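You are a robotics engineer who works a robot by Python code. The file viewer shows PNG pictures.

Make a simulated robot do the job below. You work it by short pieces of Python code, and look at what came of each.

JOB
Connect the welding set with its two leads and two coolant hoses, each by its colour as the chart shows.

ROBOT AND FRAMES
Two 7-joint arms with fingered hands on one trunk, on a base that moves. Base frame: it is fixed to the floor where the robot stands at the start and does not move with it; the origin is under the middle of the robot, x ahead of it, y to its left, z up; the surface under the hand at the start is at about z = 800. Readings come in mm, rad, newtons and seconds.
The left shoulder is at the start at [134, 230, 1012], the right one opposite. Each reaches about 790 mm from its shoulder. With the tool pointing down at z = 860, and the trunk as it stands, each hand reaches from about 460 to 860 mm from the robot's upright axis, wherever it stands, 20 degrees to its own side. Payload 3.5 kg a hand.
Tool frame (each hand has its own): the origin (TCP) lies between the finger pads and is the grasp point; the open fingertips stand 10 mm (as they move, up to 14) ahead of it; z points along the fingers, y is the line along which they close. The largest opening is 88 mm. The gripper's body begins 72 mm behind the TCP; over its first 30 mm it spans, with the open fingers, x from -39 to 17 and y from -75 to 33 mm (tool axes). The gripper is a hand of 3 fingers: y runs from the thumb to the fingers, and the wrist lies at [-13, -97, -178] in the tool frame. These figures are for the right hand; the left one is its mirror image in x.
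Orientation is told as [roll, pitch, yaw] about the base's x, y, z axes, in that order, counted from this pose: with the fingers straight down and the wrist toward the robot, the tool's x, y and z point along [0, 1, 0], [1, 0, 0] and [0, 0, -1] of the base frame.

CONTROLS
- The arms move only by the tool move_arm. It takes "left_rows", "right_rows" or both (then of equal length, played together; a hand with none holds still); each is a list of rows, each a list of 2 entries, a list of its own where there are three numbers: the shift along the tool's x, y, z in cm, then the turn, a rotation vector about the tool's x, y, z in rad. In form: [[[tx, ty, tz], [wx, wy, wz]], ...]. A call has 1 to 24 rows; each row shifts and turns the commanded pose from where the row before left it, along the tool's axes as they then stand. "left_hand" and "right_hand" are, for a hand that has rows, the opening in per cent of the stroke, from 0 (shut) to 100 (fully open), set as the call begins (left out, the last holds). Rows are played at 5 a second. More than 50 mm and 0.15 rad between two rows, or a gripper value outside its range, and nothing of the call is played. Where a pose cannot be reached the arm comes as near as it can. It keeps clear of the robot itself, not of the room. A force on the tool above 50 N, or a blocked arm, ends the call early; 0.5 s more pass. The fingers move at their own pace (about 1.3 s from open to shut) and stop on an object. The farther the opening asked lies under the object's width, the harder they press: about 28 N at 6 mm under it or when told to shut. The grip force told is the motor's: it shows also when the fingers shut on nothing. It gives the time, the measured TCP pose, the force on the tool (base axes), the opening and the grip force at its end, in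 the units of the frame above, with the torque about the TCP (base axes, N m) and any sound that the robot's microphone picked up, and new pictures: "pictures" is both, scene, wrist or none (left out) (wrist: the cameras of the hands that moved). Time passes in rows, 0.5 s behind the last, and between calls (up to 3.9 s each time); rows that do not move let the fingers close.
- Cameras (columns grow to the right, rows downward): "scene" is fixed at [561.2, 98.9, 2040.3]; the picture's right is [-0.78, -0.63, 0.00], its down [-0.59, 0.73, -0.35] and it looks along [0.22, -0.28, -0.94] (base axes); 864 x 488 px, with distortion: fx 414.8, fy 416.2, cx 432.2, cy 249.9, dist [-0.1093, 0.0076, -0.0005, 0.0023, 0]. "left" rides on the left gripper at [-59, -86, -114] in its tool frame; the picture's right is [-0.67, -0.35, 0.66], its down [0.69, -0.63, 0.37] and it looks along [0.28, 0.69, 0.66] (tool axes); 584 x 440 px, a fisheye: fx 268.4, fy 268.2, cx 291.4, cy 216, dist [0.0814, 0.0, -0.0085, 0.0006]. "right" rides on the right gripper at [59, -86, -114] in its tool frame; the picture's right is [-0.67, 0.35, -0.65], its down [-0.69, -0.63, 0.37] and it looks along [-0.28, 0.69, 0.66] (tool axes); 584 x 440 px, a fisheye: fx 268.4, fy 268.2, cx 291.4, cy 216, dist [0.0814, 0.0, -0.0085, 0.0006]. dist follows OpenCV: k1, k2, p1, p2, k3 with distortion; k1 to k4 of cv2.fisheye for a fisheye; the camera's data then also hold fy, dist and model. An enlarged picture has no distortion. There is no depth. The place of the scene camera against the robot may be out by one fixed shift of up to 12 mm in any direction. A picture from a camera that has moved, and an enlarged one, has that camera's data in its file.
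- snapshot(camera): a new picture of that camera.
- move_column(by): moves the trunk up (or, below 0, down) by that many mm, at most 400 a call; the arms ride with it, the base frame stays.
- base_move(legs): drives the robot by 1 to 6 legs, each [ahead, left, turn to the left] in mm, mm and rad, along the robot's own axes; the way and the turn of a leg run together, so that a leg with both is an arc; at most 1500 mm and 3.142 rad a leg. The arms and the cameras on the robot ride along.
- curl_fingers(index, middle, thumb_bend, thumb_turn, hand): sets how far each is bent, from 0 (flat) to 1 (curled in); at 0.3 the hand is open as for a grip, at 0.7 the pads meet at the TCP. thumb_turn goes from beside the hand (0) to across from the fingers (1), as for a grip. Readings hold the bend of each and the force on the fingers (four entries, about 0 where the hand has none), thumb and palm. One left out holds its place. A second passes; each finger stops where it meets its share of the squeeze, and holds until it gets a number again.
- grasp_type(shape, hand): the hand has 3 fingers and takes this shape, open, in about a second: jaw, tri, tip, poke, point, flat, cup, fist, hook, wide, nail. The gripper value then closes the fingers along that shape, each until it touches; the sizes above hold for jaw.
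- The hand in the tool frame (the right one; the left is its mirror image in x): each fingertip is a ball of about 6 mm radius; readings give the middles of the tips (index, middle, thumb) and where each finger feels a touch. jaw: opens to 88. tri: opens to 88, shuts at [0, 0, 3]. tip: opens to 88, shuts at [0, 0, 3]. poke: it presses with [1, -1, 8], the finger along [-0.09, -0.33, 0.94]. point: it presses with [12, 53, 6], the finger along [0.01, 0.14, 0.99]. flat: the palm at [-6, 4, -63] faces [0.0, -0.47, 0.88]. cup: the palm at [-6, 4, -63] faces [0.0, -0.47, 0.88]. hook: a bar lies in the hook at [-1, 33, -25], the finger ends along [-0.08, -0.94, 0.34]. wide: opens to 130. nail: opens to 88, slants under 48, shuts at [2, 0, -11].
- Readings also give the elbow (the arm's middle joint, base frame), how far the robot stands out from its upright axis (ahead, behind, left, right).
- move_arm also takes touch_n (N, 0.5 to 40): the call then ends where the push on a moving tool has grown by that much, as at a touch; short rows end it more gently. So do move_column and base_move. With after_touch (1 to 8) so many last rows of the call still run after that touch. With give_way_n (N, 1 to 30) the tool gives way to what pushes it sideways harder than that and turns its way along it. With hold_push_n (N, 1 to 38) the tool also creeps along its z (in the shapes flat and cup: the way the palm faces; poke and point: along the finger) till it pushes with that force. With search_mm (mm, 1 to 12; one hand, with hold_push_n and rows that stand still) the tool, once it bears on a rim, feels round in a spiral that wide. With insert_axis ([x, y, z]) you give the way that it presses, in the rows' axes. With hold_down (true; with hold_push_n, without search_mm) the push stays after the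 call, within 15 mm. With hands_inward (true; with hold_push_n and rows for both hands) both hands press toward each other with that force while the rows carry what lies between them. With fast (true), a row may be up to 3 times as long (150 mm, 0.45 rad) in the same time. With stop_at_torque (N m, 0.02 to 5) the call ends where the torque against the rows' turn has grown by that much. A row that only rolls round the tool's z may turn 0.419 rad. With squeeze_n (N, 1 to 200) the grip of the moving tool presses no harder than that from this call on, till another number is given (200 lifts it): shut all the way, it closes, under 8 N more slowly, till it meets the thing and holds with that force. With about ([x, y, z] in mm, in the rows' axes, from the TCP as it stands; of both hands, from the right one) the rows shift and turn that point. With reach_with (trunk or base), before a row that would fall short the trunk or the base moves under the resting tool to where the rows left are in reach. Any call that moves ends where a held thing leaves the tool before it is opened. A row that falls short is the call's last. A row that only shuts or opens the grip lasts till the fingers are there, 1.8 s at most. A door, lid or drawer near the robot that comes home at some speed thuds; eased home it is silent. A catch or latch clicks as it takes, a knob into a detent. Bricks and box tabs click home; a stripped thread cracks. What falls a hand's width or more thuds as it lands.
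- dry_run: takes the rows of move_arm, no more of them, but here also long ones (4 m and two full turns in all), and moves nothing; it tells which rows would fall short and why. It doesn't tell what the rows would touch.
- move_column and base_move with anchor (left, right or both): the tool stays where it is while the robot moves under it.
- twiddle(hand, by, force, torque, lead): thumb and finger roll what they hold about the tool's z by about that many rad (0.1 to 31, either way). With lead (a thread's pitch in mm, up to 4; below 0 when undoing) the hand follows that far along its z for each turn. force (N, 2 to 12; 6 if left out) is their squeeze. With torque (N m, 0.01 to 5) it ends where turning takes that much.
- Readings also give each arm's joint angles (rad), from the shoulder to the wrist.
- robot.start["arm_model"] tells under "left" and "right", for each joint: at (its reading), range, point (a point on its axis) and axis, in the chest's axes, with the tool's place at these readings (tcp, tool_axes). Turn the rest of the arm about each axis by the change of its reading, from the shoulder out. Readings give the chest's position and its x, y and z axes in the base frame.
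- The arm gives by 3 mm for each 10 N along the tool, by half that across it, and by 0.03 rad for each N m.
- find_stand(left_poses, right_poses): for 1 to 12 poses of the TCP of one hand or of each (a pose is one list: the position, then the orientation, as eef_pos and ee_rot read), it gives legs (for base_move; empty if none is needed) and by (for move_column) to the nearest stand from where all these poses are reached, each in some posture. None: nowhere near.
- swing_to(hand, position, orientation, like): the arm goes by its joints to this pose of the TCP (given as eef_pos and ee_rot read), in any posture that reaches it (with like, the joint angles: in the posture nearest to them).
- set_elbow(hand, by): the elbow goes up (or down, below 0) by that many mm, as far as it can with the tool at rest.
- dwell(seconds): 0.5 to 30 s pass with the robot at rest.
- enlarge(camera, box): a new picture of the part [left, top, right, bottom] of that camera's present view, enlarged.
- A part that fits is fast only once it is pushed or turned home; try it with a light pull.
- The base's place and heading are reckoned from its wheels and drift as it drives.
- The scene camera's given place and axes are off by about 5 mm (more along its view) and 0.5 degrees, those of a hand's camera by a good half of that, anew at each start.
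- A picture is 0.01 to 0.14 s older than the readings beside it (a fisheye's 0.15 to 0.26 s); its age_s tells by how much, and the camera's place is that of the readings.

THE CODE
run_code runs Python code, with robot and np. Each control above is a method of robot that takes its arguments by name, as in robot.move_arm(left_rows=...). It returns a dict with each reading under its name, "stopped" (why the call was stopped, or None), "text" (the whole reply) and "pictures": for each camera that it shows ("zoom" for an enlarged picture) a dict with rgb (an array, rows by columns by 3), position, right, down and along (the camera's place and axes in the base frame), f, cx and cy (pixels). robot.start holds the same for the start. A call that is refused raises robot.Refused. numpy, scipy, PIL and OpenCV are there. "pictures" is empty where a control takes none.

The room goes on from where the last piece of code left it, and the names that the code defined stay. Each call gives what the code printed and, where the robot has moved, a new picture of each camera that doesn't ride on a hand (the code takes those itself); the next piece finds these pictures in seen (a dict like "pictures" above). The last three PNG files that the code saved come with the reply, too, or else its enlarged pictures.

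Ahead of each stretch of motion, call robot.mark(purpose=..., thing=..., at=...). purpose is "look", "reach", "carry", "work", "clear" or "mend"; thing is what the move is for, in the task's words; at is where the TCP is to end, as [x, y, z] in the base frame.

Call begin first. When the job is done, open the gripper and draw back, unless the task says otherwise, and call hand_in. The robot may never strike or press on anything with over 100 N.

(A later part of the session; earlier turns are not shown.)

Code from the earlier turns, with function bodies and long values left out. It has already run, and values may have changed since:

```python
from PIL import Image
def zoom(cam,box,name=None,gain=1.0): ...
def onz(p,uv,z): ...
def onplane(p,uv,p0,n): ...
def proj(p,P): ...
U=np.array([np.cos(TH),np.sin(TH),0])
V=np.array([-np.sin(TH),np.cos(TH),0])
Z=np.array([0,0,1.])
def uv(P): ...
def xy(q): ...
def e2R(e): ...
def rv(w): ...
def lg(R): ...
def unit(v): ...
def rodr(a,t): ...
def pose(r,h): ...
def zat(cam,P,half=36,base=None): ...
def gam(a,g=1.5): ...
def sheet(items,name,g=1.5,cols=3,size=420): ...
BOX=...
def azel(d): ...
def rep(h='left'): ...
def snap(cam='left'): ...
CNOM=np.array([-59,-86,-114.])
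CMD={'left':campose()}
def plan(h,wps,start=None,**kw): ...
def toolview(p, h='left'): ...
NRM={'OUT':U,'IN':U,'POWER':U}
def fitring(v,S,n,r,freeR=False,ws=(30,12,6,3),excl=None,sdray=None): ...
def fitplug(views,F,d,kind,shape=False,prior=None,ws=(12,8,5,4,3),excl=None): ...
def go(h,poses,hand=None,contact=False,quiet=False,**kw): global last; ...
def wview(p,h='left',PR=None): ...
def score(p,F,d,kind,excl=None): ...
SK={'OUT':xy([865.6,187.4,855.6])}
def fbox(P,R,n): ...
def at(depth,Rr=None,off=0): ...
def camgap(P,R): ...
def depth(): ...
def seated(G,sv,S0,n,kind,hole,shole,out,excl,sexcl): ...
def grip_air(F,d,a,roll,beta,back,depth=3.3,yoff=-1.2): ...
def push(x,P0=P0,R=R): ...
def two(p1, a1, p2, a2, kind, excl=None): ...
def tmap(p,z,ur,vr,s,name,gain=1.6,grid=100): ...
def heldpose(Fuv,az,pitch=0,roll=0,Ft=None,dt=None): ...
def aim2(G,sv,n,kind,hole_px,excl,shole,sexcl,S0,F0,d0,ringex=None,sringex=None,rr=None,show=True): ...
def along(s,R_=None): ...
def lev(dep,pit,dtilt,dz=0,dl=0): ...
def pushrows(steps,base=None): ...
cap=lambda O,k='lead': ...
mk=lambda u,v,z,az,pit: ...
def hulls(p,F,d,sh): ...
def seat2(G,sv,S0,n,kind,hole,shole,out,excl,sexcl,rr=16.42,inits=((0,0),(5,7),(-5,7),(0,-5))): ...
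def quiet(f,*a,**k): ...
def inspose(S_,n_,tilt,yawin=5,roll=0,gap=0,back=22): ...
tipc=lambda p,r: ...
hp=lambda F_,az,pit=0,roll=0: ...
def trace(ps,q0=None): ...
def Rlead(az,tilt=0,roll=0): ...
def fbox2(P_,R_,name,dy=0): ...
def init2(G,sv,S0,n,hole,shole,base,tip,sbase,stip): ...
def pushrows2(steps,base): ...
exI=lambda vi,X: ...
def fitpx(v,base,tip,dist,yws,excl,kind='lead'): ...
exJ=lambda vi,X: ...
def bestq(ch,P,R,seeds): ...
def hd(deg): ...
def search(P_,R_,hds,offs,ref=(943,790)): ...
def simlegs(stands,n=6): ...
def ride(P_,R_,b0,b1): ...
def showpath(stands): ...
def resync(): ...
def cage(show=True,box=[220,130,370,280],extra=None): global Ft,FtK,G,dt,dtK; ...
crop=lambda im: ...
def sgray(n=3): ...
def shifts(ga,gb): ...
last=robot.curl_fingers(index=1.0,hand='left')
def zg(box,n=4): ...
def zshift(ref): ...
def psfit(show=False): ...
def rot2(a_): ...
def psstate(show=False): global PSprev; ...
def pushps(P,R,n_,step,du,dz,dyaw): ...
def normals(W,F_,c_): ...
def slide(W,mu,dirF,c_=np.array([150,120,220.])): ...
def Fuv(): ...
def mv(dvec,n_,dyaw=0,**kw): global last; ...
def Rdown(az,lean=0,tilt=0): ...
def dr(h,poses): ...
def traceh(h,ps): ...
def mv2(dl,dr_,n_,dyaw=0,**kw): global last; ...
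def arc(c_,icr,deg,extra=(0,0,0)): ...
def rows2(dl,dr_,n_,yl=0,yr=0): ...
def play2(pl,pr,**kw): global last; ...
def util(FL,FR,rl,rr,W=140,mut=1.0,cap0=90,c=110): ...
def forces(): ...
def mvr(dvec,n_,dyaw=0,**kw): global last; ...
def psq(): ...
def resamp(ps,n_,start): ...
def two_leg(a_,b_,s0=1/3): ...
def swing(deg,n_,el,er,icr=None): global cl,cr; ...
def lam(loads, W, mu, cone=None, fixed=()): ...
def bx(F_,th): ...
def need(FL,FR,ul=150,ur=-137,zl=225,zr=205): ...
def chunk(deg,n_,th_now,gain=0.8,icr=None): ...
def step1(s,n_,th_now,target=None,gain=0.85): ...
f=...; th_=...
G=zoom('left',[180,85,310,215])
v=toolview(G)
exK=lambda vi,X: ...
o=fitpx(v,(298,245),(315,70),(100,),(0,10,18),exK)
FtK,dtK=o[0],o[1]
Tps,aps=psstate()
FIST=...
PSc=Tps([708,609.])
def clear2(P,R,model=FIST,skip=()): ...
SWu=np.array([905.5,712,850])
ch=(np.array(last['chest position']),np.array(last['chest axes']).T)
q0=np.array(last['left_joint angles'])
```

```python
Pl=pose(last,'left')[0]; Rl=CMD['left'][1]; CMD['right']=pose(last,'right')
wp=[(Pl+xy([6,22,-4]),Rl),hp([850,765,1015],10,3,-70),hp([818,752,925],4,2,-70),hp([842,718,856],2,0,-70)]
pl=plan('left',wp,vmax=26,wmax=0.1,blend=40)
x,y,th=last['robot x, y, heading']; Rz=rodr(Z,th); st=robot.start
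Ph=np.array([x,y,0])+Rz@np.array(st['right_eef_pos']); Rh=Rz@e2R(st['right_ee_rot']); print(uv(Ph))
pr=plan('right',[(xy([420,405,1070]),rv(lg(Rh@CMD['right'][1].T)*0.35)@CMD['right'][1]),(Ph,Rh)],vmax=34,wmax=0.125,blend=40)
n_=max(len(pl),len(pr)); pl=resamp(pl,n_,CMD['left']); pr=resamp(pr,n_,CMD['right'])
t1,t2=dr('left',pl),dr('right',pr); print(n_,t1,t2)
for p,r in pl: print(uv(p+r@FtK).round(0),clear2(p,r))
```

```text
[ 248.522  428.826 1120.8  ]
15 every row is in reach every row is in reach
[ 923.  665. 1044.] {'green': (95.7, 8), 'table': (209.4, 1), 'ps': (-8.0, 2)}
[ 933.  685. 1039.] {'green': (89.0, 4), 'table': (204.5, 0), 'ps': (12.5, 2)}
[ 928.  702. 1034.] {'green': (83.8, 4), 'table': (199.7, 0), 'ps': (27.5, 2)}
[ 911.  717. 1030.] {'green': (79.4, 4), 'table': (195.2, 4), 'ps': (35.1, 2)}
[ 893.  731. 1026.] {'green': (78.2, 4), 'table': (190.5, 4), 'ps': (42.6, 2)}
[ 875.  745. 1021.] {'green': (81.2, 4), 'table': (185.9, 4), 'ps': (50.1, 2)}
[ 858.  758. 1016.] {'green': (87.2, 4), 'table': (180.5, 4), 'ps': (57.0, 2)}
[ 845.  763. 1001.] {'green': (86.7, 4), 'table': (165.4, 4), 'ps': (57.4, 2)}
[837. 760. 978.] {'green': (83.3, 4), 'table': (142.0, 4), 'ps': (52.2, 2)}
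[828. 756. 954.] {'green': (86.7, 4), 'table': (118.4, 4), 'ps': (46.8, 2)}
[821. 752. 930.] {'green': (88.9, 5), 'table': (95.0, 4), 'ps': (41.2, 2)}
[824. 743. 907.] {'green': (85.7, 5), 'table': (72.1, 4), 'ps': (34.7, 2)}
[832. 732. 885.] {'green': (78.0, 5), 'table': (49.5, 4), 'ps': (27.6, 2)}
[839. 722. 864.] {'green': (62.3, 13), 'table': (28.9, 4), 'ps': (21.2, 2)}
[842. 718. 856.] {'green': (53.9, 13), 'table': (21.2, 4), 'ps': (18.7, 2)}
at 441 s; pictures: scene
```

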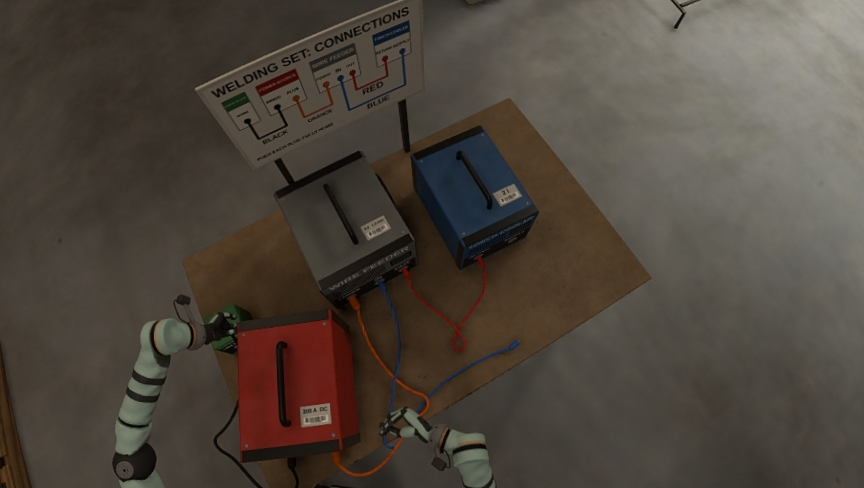

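```python
robot.mark(purpose='carry',thing='black lead plug to earth block WORK',at=[float(x) for x in pl[-1][0]])
play2(pl,pr,right_hand=100); resync(); rep('left'); print(last['left_touch'])
G=zoom('left',[180,85,310,215]); v=toolview(G)
o=fitplug([v],FtK,dtK,'lead',excl=exK,ws=(16,10,6,4,3,3)); print(o[0].round(1),o[1].round(3),round(score(v,o[0],o[1],'lead',exK)),o[-1])
sheet([o[3][0],snap('left')],'a1.png',1.8); zoom('scene',[160,300,300,440],'a2.png',1.8);
```

```text
t 444.9 L [780.2 676.9 844.7] [-0.6  0.6 -0.8] R [ 246.6  427.3 1120.8] [-0.  -0.2 -0.8] [4.0, 0.0, 0.0, 0.0, 4.4, 3.2] [[6.0, 50.5, 2.5], [-9.6, 49.8, 3.1], [-0.2, -49.8, 0.6]]
base [157. 890.] -35.7
t 444.9 stopped: None | tcp [780.2 676.9 844.7] F [-0.6  0.6 -0.8] gap 21.5 grip 5.6
   tips [[-6.0, 7.0, -36.6], [9.9, 3.3, -46.5], [-31.5, 32.2, -31.0]] ff [4.0, 0.0, 0.0, 0.0, 4.4, 3.2] q [1.887, 1.286, -1.59, 1.48, -1.22, 1.279, -1.407] elbow [ 699. 1045. 1055.]
    left_touch : [[-9.6, 20.9, -57.1], None, [-32.2, 8.3, -54.0]]
    left joints allow a turn about the tool's z of : [1.396, -1.571]
    right joints allow a turn about the tool's z of : [0.0, -0.349]
    stops so far : 2, the hardest at 54 N
[[-9.6, 20.9, -57.1], None, [-32.2, 8.3, -54.0]]
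[-36.9  17.  -65.7] [-0.855  0.216 -0.472] 244 0.023213096073738653
at 445 s; pictures: scene, a1.png, a2.png
```

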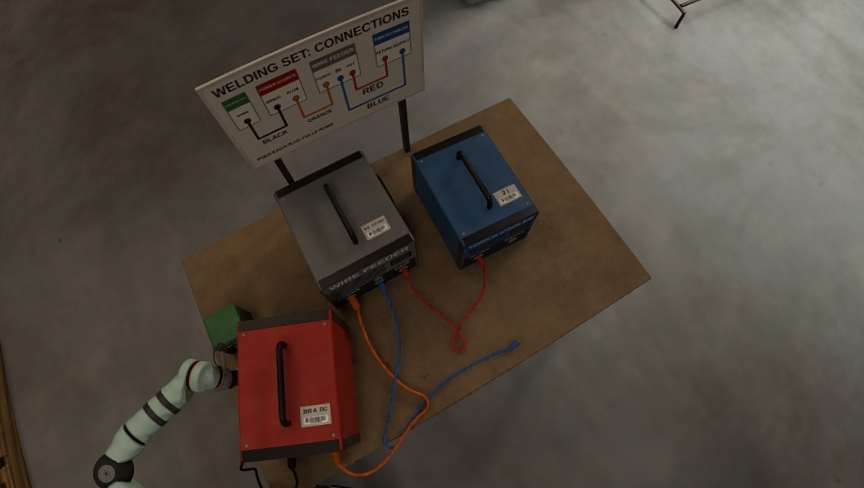

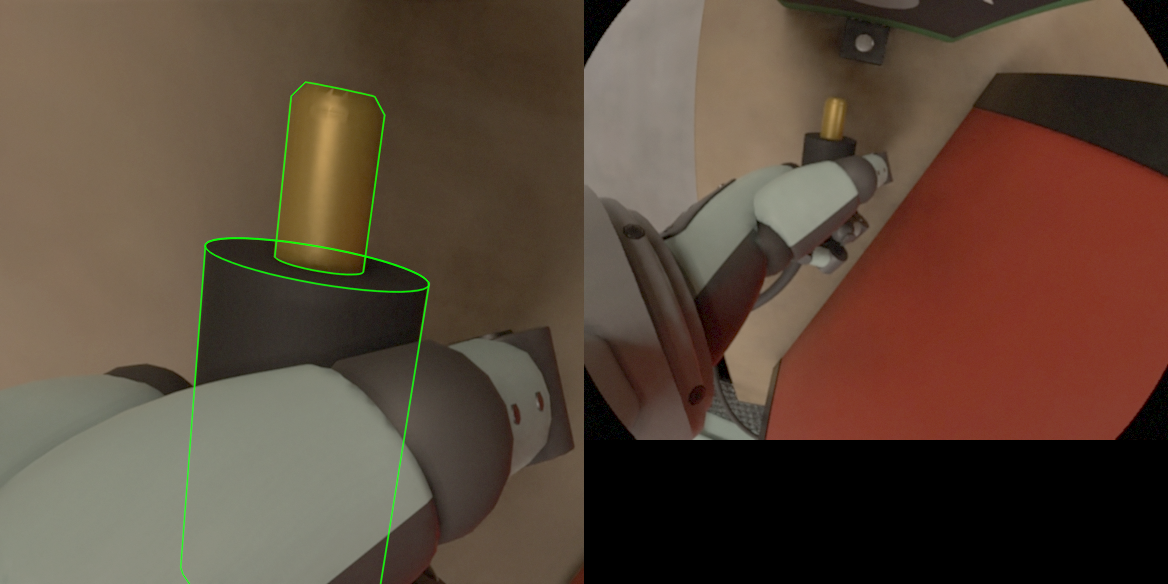

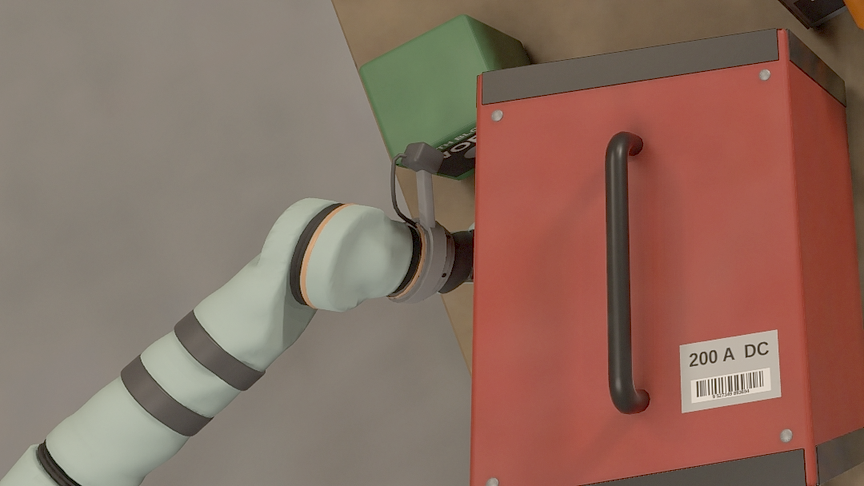

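```python
FtK,dtK=o[0],o[1]; Ft,dt=FtK.copy(),dtK.copy()
B1=zoom('left',[190,0,390,110]); B1v=wview(B1); print(B1['rgb'].shape,uv(B1v['position']))
Image.fromarray(gam(B1['rgb'],2.0)).save('a1.png')
B2=zoom('left',[340,0,540,110]); B2v=wview(B2); Image.fromarray(gam(B2['rgb'],2.0)).save('a2.png')
```

```text
(584, 584, 3) [868.166 710.126 963.775]
at 445 s; pictures: a1.png, a2.png
```

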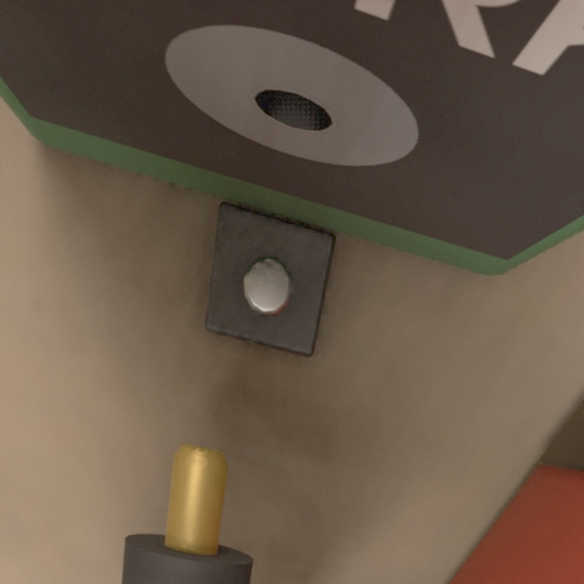

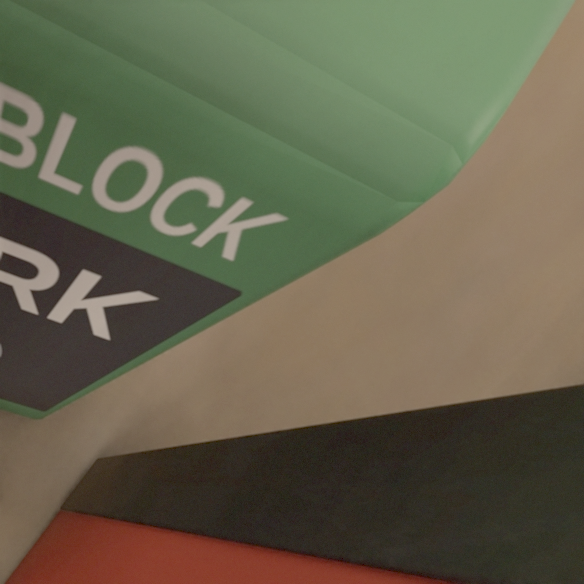

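```python
a_,b_=onz(B1v,(33,117),817),onz(B1v,(507,258),817); print(uv(a_).round(1),uv(b_).round(1),azel(np.cross(b_-a_,-Z)))
a2,b2=onz(B1v,(45,144),800),onz(B1v,(495,274),800); print(uv(a2).round(1),uv(b2).round(1),azel(np.cross(b2-a2,-Z)))
n=unit(np.cross(b_-a_,-Z)); n*=np.sign(n@U); l=np.cross(Z,n)
S0=onplane(B1v,(293,109),a2,n); print('hole on face',uv(S0).round(1))
B3=zoom('left',[240,0,350,30]); B3v=wview(B3)
Sx,im,e=fitring(B3v,S0,n,16.42,ws=(14,10,6,4,3)); print('ring',uv(Sx).round(1),e,proj(B3v,Sx))
Sy,im2,e=fitring(B1v,S0,n,16.42,ws=(10,6,4,3)); print('ring',uv(Sy).round(1),e)
P,R=CMD['left']; print('tip',uv(P+R@(FtK+16*dtK)).round(1),azel(R@dtK))
print({k:uv(v_).round(1).tolist() for k,v_ in SK.items()})
sheet([im,im2],'a1.png',2.0)
```

```text
[903.9 756.5 817. ] [905.3 668.1 817. ] (0.9, 0.0)
[904.6 759.5 800. ] [906.4 664.8 800. ] (1.0, 0.0)
hole on face [905.4 712.5 849.5]
ring [903.7 712.3 855.2] 0.05926763170774052 [[268.371 147.105]]
ring [903.6 712.3 855.6] 0.013377612491327087
tip [861.3 717.5 852.5] (2.0, -2.3)
{'OUT': [865.6, 187.4, 855.6], 'RETURN': [785.8, -27.5, 855.1], 'IN': [865.5, 267.3, 854.2], 'POWER': [865.5, 362.8, 854.7], 'PLUS': [545.6, 545.8, 854.0], 'SUPPLY': [781.1, -146.1, 854.1], 'MINUS': [542.6, 667.1, 853.9]}
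at 445 s; pictures: a1.png
```

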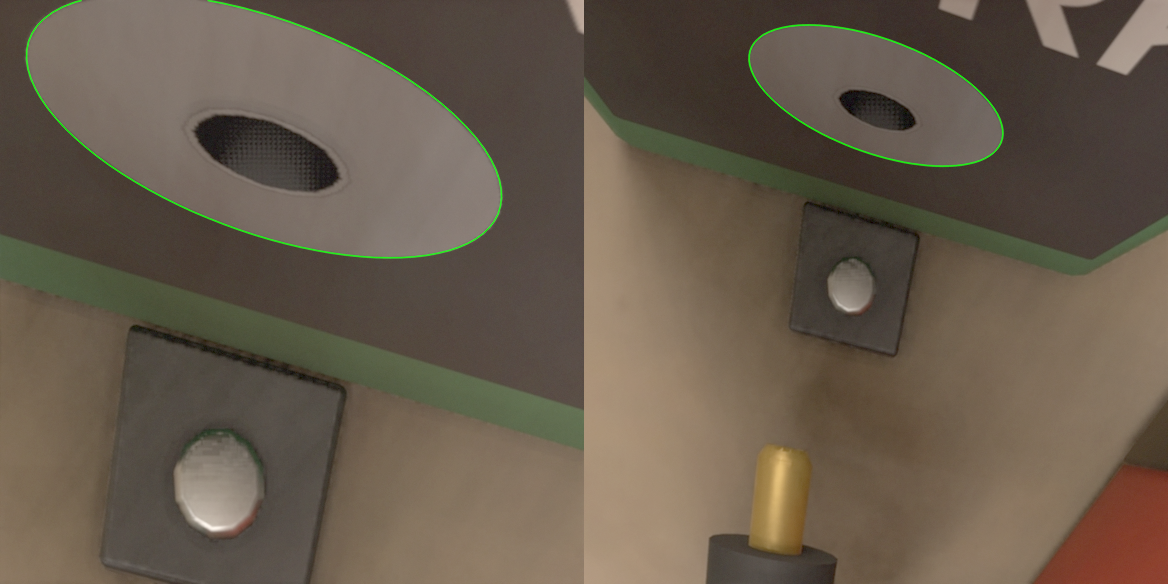

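```python
S=(Sx+Sy)/2; SK['WORK']=S.copy(); NRM['WORK']=n.copy()
def align(R,dt_,n_):
    d_=R@dt_; ax=np.cross(d_,n_); return rv(unit(ax)*np.arcsin(np.linalg.norm(ax)))@R
tip_t=FtK+16*dtK+0.4*unit(FtK-CNOM); Rn=align(CMD['left'][1],dtK,n)
ps=plan('left',[at(-18)],vmax=9,blend=10); print(clear2(*at(-18)),clear2(*at(16)))
go('left',ps)
def look():
    global FtK,dtK,tip_t,S,Rn,G
    G=zoom('left',[180,85,310,215]); v_=toolview(G)
    o_=fitplug([v_],FtK,dtK,'lead',excl=exK,ws=(10,6,4,3,3)); print('in hand',o_[0].round(1),o_[1].round(3),round(score(v_,o_[0],o_[1],'lead',exK)),round(o_[-1],3))
    FtK,dtK=o_[0],o_[1]; tip_t=FtK+16*dtK+0.4*unit(FtK-CNOM)
    Bv=wview(zat('left',S,55)); Sx_,im_,e_=fitring(Bv,S,n,16.42,ws=(14,10,6,4,3))
    P,R=CMD['left']; e=P+R@tip_t-Sx_; print('ring',uv(Sx_).round(1),round(e_,2),'tip (in,left,up)',np.array([e@n,e@l,e[2]]).round(1),azel(R@dtK))
    sheet([o_[3][0],im_],'a1.png',2.0); return Sx_
S2=look(); print(last['left_touch'])
```

```text
{'green': (41.0, 5), 'table': (21.6, 4), 'ps': (24.0, 2)} {'green': (7.0, 5), 'table': (21.6, 4), 'ps': (37.2, 2)}
t 446.9 stopped: None | tcp [804.9 672.9 845. ] F [-0.3  0.5 -0.1] gap 21.5 grip 5.6
   tips [[-6.0, 7.0, -36.6], [9.9, 3.3, -46.5], [-30.5, 31.4, -31.0]] ff [3.9, 0.0, 0.0, 0.0, 4.8, 3.6] q [1.887, 1.243, -1.59, 1.363, -1.234, 1.323, -1.501] elbow [ 700. 1031. 1053.]
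    left_touch : [[-9.4, 21.0, -57.1], None, [-30.4, 8.3, -53.8]]
    left joints allow a turn about the tool's z of : [1.745, -1.047]
    stops so far : 2, the hardest at 54 N
   miss [ 0.9  0.6 -0. ] [-0.1   0.21  0.29]
in hand [-37.   16.3 -66.1] [-0.852  0.222 -0.473] 245 0.036
ring [903.5 712.  855.1] 0.48 tip (in,left,up) [-17.2   0.9   0.8] (1.3, -0.4)
[[-9.4, 21.0, -57.1], None, [-30.4, 8.3, -53.8]]
at 447 s; pictures: scene, a1.png
```

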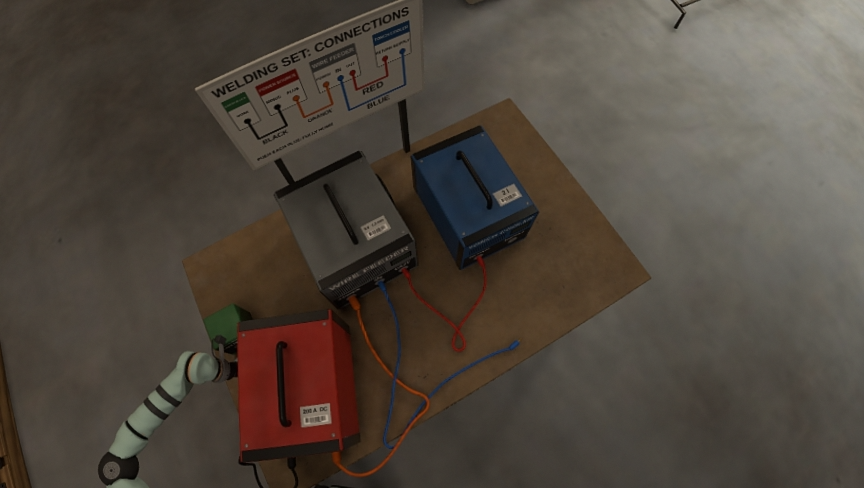

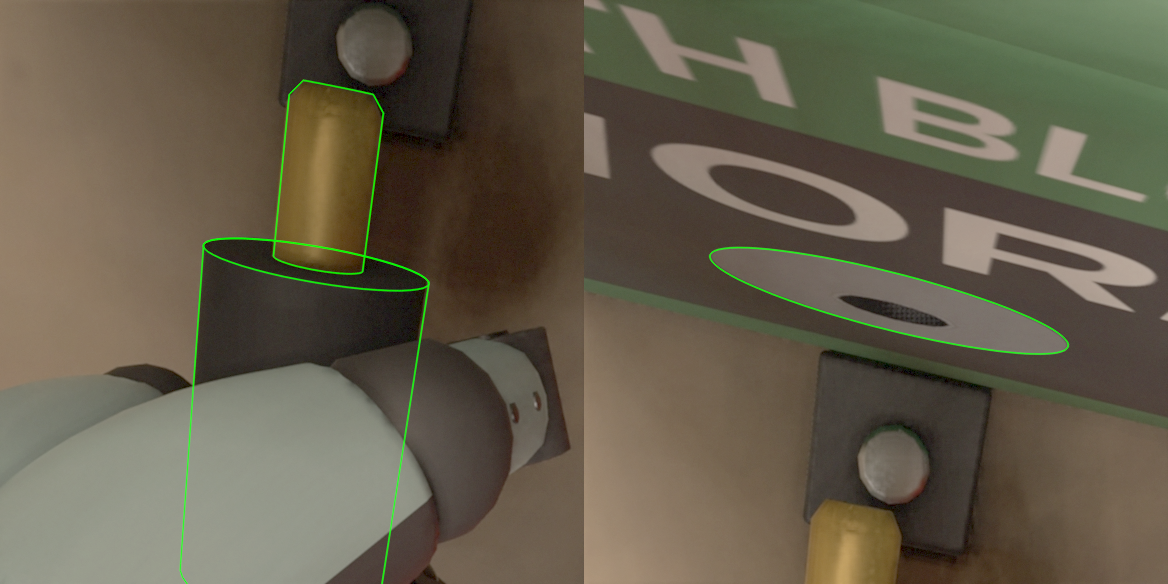

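```python
S=S2.copy(); Rn=CMD['left'][1]; tip_t=tip_t+0.35*unit(FtK-CNOM)
robot.mark(purpose='work',thing='black lead plug into earth block WORK',at=[float(x) for x in at(16)[0]])
ps=[at(x_) for x_ in (-13,-8.5,-4.5,-2,-0.5,1,2.5,4,5.5,7,8.5,10,11.5,13)]
go('left',ps,contact=True,touch_n=5); depth(); print(last['left_touch'])
G=zoom('left',[180,85,310,215]); sheet([G,snap('left')],'a1.png',2.0)
```

```text
t 449.7 stopped: stopped in row 12 (left hand): the force on the tool changed by as much as was asked; the commanded pose now lies on the row's line, as far along as the tool got | tcp [828. 671. 844.] F [-2.5 -1.  -1.4] gap 21.5 grip 5.8
   tips [[-6.2, 6.2, -36.2], [9.9, 3.3, -46.5], [-31.6, 32.3, -31.2]] ff [4.2, 0.0, 0.1, 0.1, 5.1, 3.1] q [1.88, 1.196, -1.59, 1.229, -1.23, 1.389, -1.597] elbow [ 705. 1020. 1047.]
    left_touch : [[-10.0, 21.7, -57.0], None, [-32.3, 7.5, -53.3]]
    left joints allow a turn about the tool's z of : [1.571, -0.698]
    stops so far : 2, the hardest at 54 N
    stopped in row 12 (left hand) : the force on the tool changed by as much as was asked; the commanded pose now lies on the row's line, as far along as the tool got
   miss [-7.  -1.1  0.3] [-0.03  0.03  0.25]
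tip (in,left,up) [ 5.8 -0.6  0.2]
[[-10.0, 21.7, -57.0], None, [-32.3, 7.5, -53.3]]
at 450 s; pictures: scene, a1.png
```

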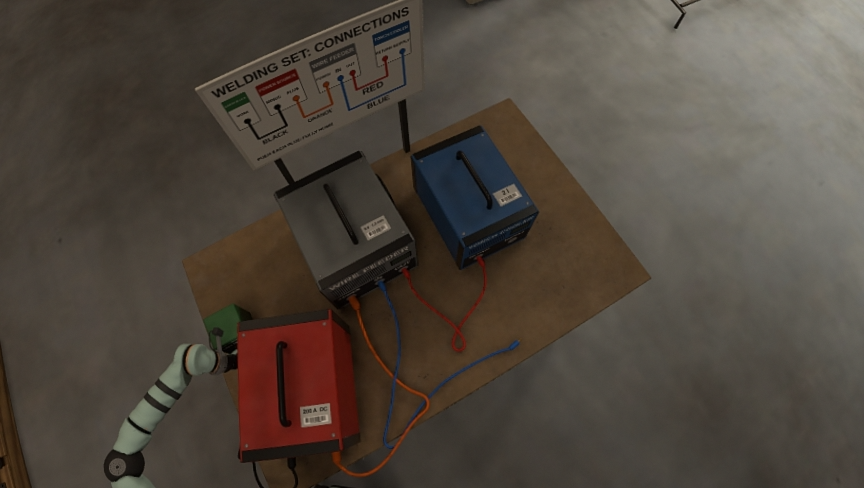

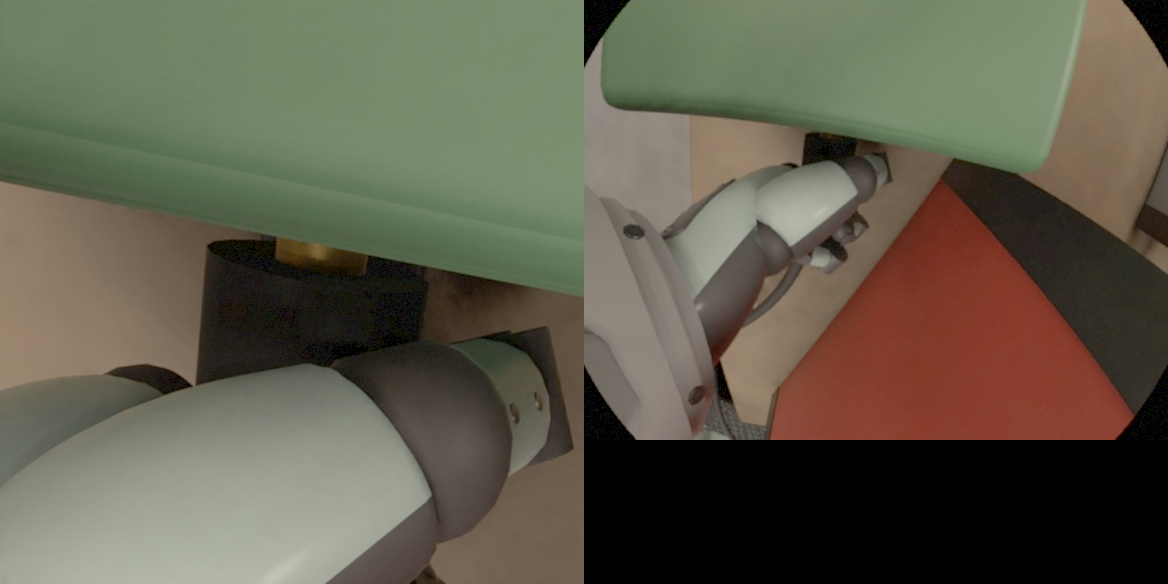

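```python
P,R=CMD['left']; ps=[(P+n*2.4*k,R) for k in range(1,9)]
go('left',ps,contact=True,touch_n=22); depth(); print(last['left_touch'],last['left_wrist_torque'])
G=zoom('left',[180,85,310,215]); sheet([G,zoom('scene',[190,310,270,370])],'a1.png',2.0)
```

```text
t 451.8 stopped: None | tcp [842.3 670.6 844.5] F [-18.5   2.9  -1.6] gap 21.1 grip 8.3
   tips [[-6.2, 6.2, -36.2], [9.9, 3.3, -46.5], [-30.0, 32.3, -31.0]] ff [7.8, 0.0, 0.0, 0.0, 4.8, 4.6] q [1.871, 1.157, -1.588, 1.131, -1.225, 1.422, -1.644] elbow [ 706. 1009. 1042.]
    left_touch : [[-10.6, 21.9, -57.1], None, [-30.5, 8.3, -52.1]]
    left joints allow a turn about the tool's z of : [1.571, -0.524]
    heard : snap
    stops so far : 2, the hardest at 54 N
   miss [-5.  -0.5 -0.3] [-0.11  0.21  1.04]
tip (in,left,up) [19.3  0.5 -0.4]
[[-10.6, 21.9, -57.1], None, [-30.5, 8.3, -52.1]] [-0.13, -0.04, 0.85]
at 452 s; pictures: scene, a1.png
```

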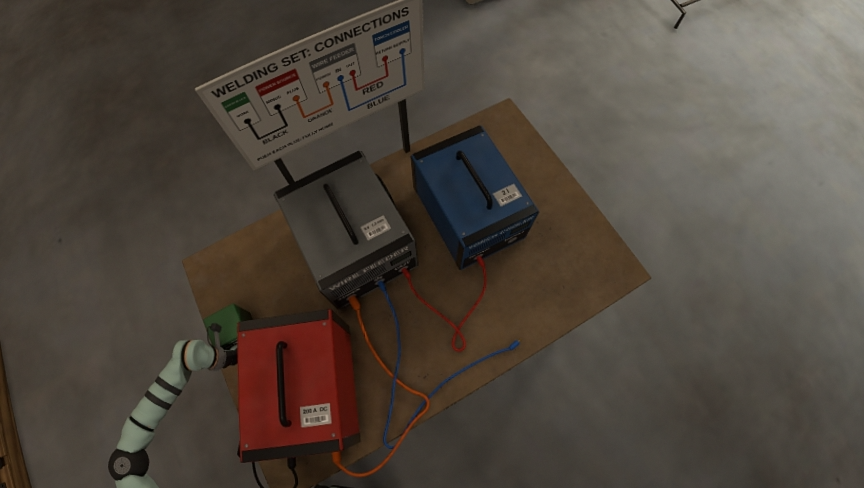

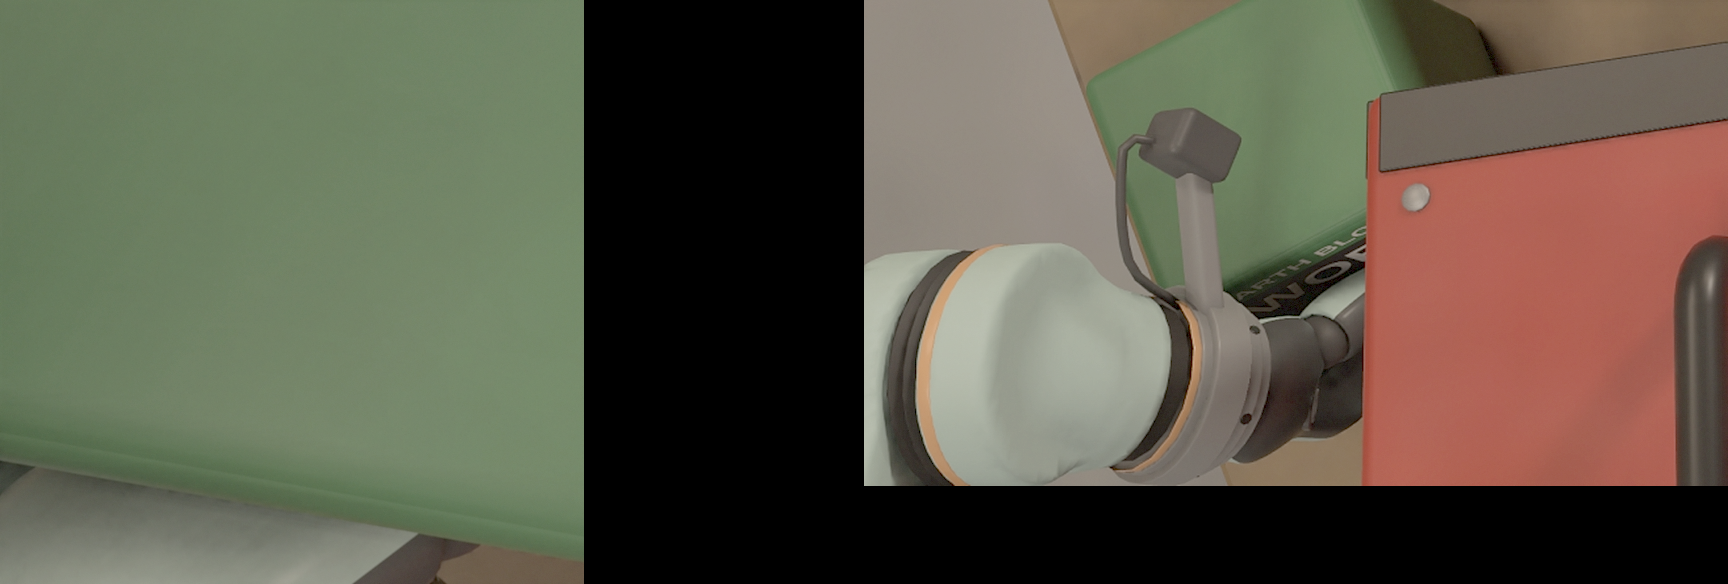

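```python
CMD['left']=ps[-1]; P,R=CMD['left']; ps=[(P-n*s_,R) for s_ in (3.5,6.5,8.5,10)]
go('left',ps,contact=True); CMD['left']=ps[-1]; depth(); print(last['left_touch'],last['left_wrist_torque'])
```

```text
t 453.0 stopped: None | tcp [839.9 672.9 844.5] F [ 3.3 -1.4 -0.1] gap 22.0 grip 7.0
   tips [[-6.0, 5.1, -35.5], [9.9, 3.3, -46.5], [-32.3, 31.5, -30.8]] ff [5.2, 0.0, 0.0, 0.1, 5.6, 3.5] q [1.876, 1.173, -1.587, 1.164, -1.232, 1.424, -1.649] elbow [ 705. 1012. 1044.]
    left_touch : [[-9.4, 22.0, -55.5], None, [-31.9, 8.6, -53.7]]
    left joints allow a turn about the tool's z of : [1.571, -0.524]
    stops so far : 2, the hardest at 54 N
   miss [2.3 1.2 0.2] [ 0.03 -0.05 -0.17]
tip (in,left,up) [17.5  0.3  0.5]
[[-9.4, 22.0, -55.5], None, [-31.9, 8.6, -53.7]] [0.0, 0.06, -0.23]
at 453 s; pictures: scene
```

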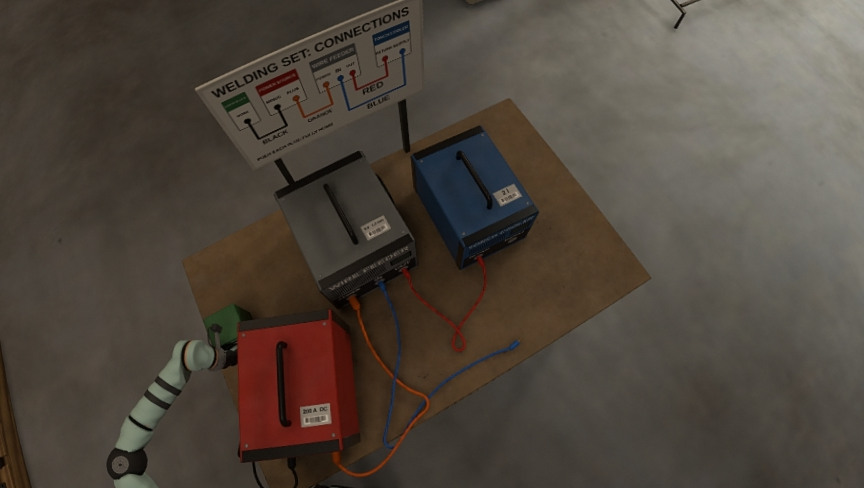

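```python
P,R=CMD['left']; print('axes',uv(R[:,0]).round(2),uv(R[:,1]).round(2),uv(R[:,2]).round(2))
for nm,c in dict(th_mid=((-20,3,-3),6),th_mid2=((-12,-15,3),6),th45=((0,-27,3),6),th55=((0,-32,3),6),thIP=((0,-38,-20),9),idx45=((-5,27,4),6),idx55=((-5,32,4),6),pip55=((-5,41,-30),8),pip55m=((10,41,-30),8),sweep=((-5,-15,-12),6),sweep2=((-5,0,2),6)).items(): print(nm,uv(P+R@np.array(c[0],float)).round(0),clear2(P,R,[c]))
OPEN=[((-5,29,4),6),((9,29,3),6),((0,-29,3),6),((-5,39,-30),8),((10,39,-30),8),((0,-38,-22),10),((0,-38,-55),14),((0,28,-62),18),((5,-10,-80),22),((12,-55,-100),30),((13,-75,-137),36),((13,-97,-178),48),((-61,-91,-119),14),((-65,-101,-129),14),((-35,-72,-108),7)]
axis=[S-n*s_ for s_ in np.arange(0,100,2.)]; rad=[11 if s_<=34 else max(5.5,11-(s_-34)*0.69) for s_ in np.arange(0,100,2.)]
for dvec in ((0,0,0),(-2,10,3),(-5,25,8),(-9,45,15),(-14,65,24),(-25,100,60)):
    P_=P+xy(dvec); g=min((np.linalg.norm(P_+R@np.array(c,float)-a_)-r-r2,i) for i,(c,r) in enumerate(OPEN[:7]) for a_,r2 in zip(axis,rad))
    print(dvec,clear2(P_,R,OPEN),'plug',round(g[0],1),g[1])
```

```text
axes [-0.87  0.5  -0.01] [ 0.21  0.34 -0.92] [-0.46 -0.8  -0.4 ]
th_mid [856. 665. 843.] {'green': (42.6, 0), 'table': (37.2, 0), 'ps': (12.1, 0)}
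th_mid2 [843. 658. 857.] {'green': (56.3, 0), 'table': (51.2, 0), 'ps': (0.7, 0)}
th45 [830. 660. 868.] {'green': (69.0, 0), 'table': (62.1, 0), 'ps': (-2.3, 0)}
th55 [829. 658. 873.] {'green': (70.2, 0), 'table': (66.7, 0), 'ps': (-4.2, 0)}
thIP [838. 674. 887.] {'green': (57.6, 0), 'table': (78.3, 0), 'ps': (11.3, 0)}
idx45 [845. 675. 818.] {'green': (53.8, 0), 'table': (12.2, 0), 'ps': (17.3, 0)}
idx55 [846. 677. 814.] {'green': (52.7, 0), 'table': (7.6, 0), 'ps': (19.3, 0)}
pip55 [864. 707. 819.] {'green': (33.4, 0), 'table': (10.9, 0), 'ps': (51.7, 0)}
pip55m [851. 714. 819.] {'green': (46.4, 0), 'table': (10.7, 0), 'ps': (53.9, 0)}
sweep [844. 673. 863.] {'green': (55.2, 0), 'table': (57.1, 0), 'ps': (15.4, 0)}
sweep2 [841. 667. 844.] {'green': (58.4, 0), 'table': (37.8, 0), 'ps': (8.5, 0)}
(0, 0, 0) {'green': (15.8, 7), 'table': (10.4, 0), 'ps': (-3.0, 2)} plug 16.4 3
(-2, 10, 3) {'green': (17.8, 7), 'table': (13.4, 0), 'ps': (5.5, 2)} plug 13.8 3
(-5, 25, 8) {'green': (20.8, 7), 'table': (18.4, 0), 'ps': (18.3, 2)} plug 15.8 3
(-9, 45, 15) {'green': (27.5, 7), 'table': (25.4, 0), 'ps': (35.4, 2)} plug 14.2 0
(-14, 65, 24) {'green': (41.5, 7), 'table': (34.4, 0), 'ps': (52.1, 2)} plug 21.8 0
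(-25, 100, 60) {'green': (73.2, 3), 'table': (70.4, 0), 'ps': (80.5, 2)} plug 56.9 0
at 453 s; pictures: none, as the robot has not moved
```

```python
P,R=CMD['left']; Pb=P+n*2
offs=[(0,0,0),(0,0,0),(0,1.5,0.3),(-0.5,4.5,1),(-1,7.5,2),(-2,10,3),(-2.5,12,3.5),(-3,14,4)]
ps=[(Pb+xy(o_),R) for o_ in offs]
robot.mark(purpose='clear',thing='black lead plug in WORK',at=[float(x) for x in P+xy([-30,110,80])])
go('left',ps,hand=48,contact=True,squeeze_n=200); print(last['left_touch'],last['left_bend'])
sheet([snap('left'),zoom('scene',[190,310,270,370])],'a1.png',2.0)
```

```text
t 454.8 stopped: None | tcp [834.9 686.1 848.1] F [-0.7 -0.2  0. ] gap 42.7 grip 0.0
   tips [[-4.6, 26.6, 4.0], [10.3, 27.9, 2.7], [0.4, -28.1, 3.2]] ff [0.1, 0.0, 0.0, 0.0, 0.0, 0.0] q [1.874, 1.218, -1.585, 1.21, -1.234, 1.426, -1.649] elbow [ 701. 1027. 1046.]
    left joints allow a turn about the tool's z of : [1.571, -0.698]
    stops so far : 2, the hardest at 54 N
   miss [-0.3  1.1 -0.3] [ 0.09 -0.08 -0.11]
Traceback (most recent call last):
  File "code300", line 5, in <module>
    go('left',ps,hand=48,contact=True,squeeze_n=200); print(last['left_touch'],last['left_bend'])
                                                            ~~~~^^^^^^^^^^^^^^
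KeyError: 'left_touch'
at 455 s; pictures: scene
```

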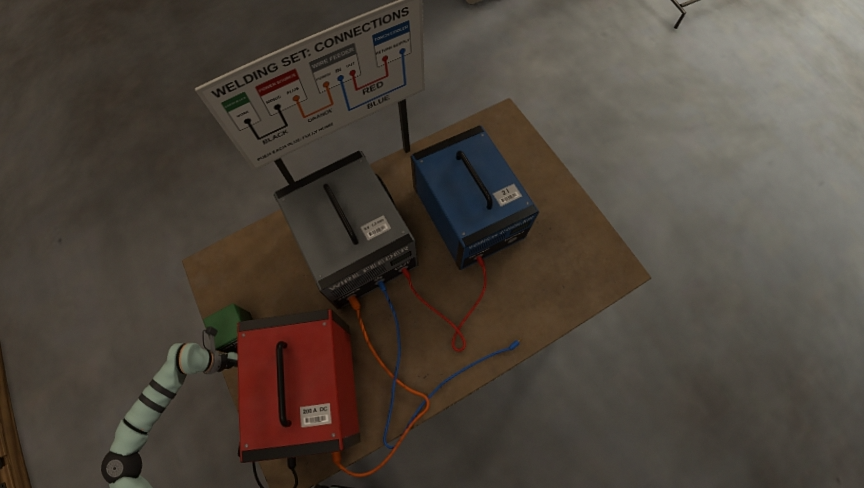

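```python
sheet([snap('left'),zoom('left',[170,120,370,320])],'a1.png',2.0)
```

```text
at 455 s; pictures: a1.png
```

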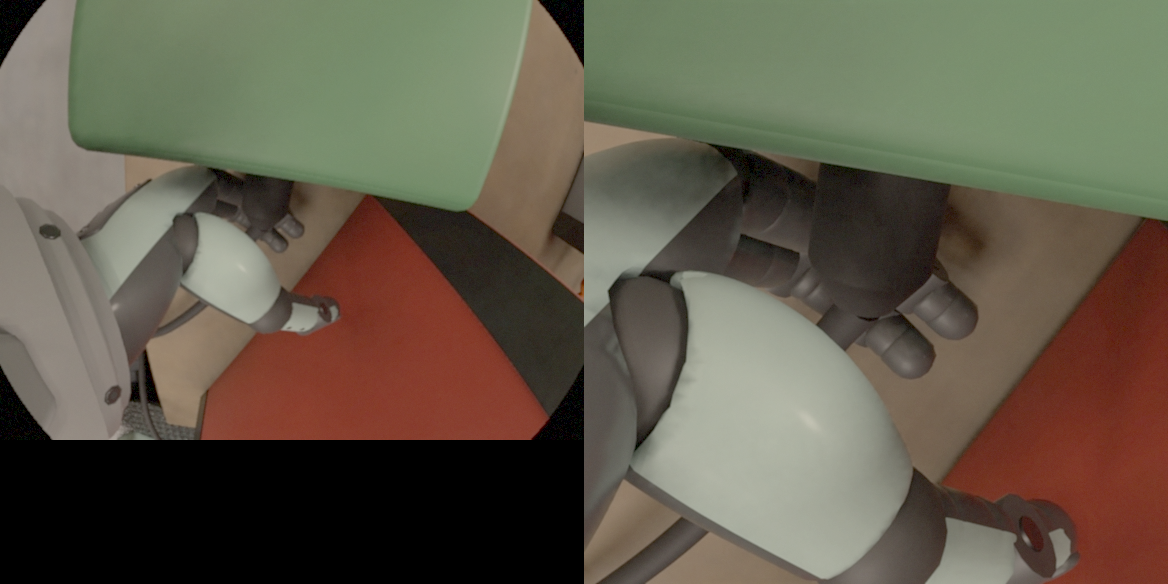

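```python
import inspect
p=snap('left'); s=snap('scene')
sheet([p],'a.png',g=1.3); Image.fromarray(s['rgb']).save('b.png')
```

```text
at 455 s; pictures: a.png, b.png
```

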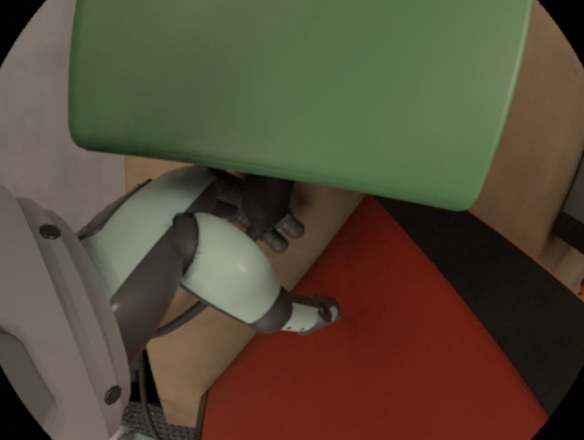

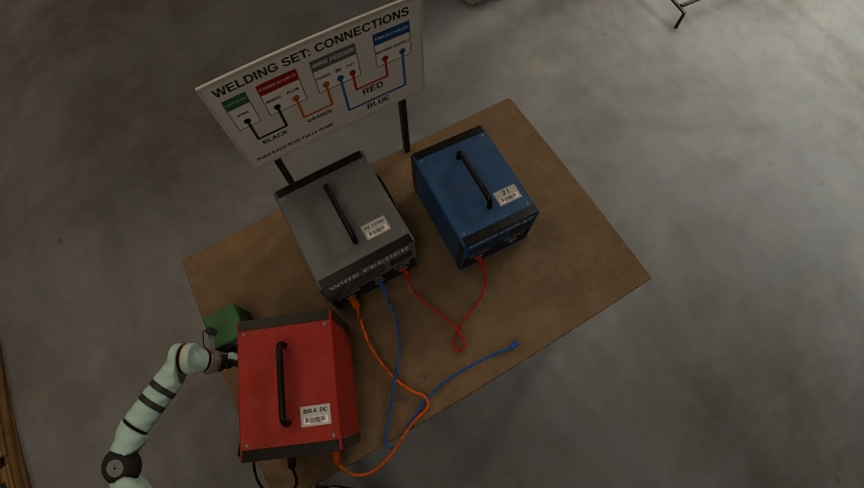

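```python
Pc_,Rc_=CMD['left']; print(uv(Pc_).round(1))
def offs(o): return Pc_+U*o[0]+V*o[1]+Z*o[2]
wps=[(offs(o),Rc_) for o in [(-4,12,4),(-6,32,10),(-11,52,18),(-22,90,55)]]
ps=plan('left',wps,vmax=14,blend=14)
for p_,r_ in ps: print(uv(p_).round(0),clear2(p_,r_,OPEN))
print(dr('left',ps))
print(last['left_joint angles'],uv(np.array(last['left_elbow'])).round(0))
```

```text
[836.1 685.5 848.5]
[834. 692. 851.] {'green': (19.0, 7), 'table': (16.5, 0), 'ps': (14.9, 2)}
[831. 705. 855.] {'green': (21.8, 7), 'table': (20.7, 0), 'ps': (26.1, 2)}
[830. 718. 859.] {'green': (26.7, 7), 'table': (24.8, 0), 'ps': (37.8, 2)}
[827. 731. 864.] {'green': (35.3, 7), 'table': (29.7, 0), 'ps': (48.3, 2)}
[824. 742. 871.] {'green': (44.4, 7), 'table': (36.8, 0), 'ps': (57.5, 2)}
[821. 752. 880.] {'green': (53.0, 7), 'table': (46.1, 0), 'ps': (65.4, 2)}
[818. 761. 889.] {'green': (61.9, 7), 'table': (55.3, 0), 'ps': (73.2, 2)}
[816. 771. 899.] {'green': (69.9, 3), 'table': (64.6, 0), 'ps': (81.0, 2)}
[814. 775. 904.] {'green': (73.9, 3), 'table': (69.4, 0), 'ps': (85.0, 2)}
every row is in reach
[1.874, 1.218, -1.585, 1.21, -1.234, 1.426, -1.649] [ 701. 1027. 1046.]
at 455 s; pictures: scene
```

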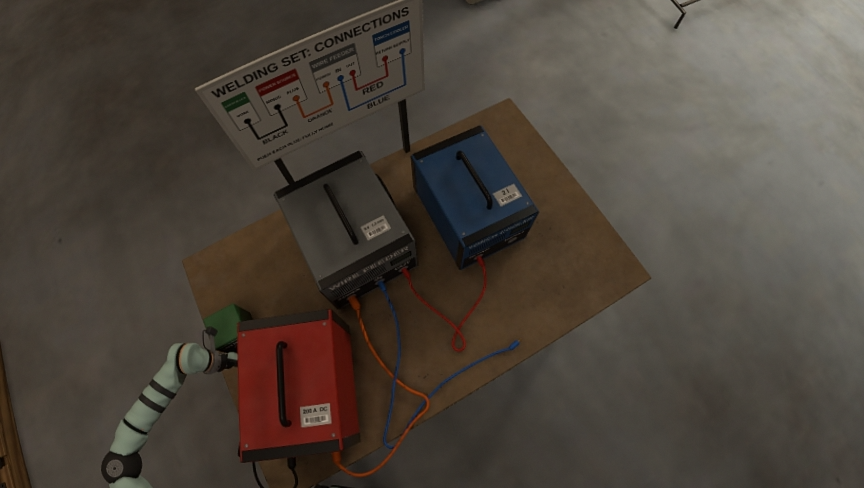

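```python
robot.mark(purpose='clear',thing='black lead plug in WORK',at=ps[-1][0].round(0).tolist())
go('left',ps,touch_n=6,pictures='wrist')
p=last['pictures']['left']
z1=zat('left',SK['WORK']-U*15,half=60,base=p)
sheet([p,z1],'a.png',g=1.6,cols=2)
print(uv(p['position']).round(0))
```

```text
t 460.3 stopped: None | tcp [813.2 777.2 904. ] F [-0.5  0.2  0. ] gap 42.3 grip 0.1
   tips [[-4.6, 26.6, 4.0], [9.8, 27.9, 2.6], [0.4, -28.1, 3.2]] ff [0.1, 0.1, 0.1, 0.0, 0.0, 0.0] q [1.936, 1.536, -1.56, 1.482, -1.276, 1.545, -1.67] elbow [ 675. 1115. 1074.]
    left joints allow a turn about the tool's z of : [1.396, -1.222]
    stops so far : 2, the hardest at 54 N
   miss [-0.3  1.6  0.3] [ 0.12 -0.05 -0.1 ]
[ 900.  809. 1028.]
at 460 s; pictures: scene, a.png
```

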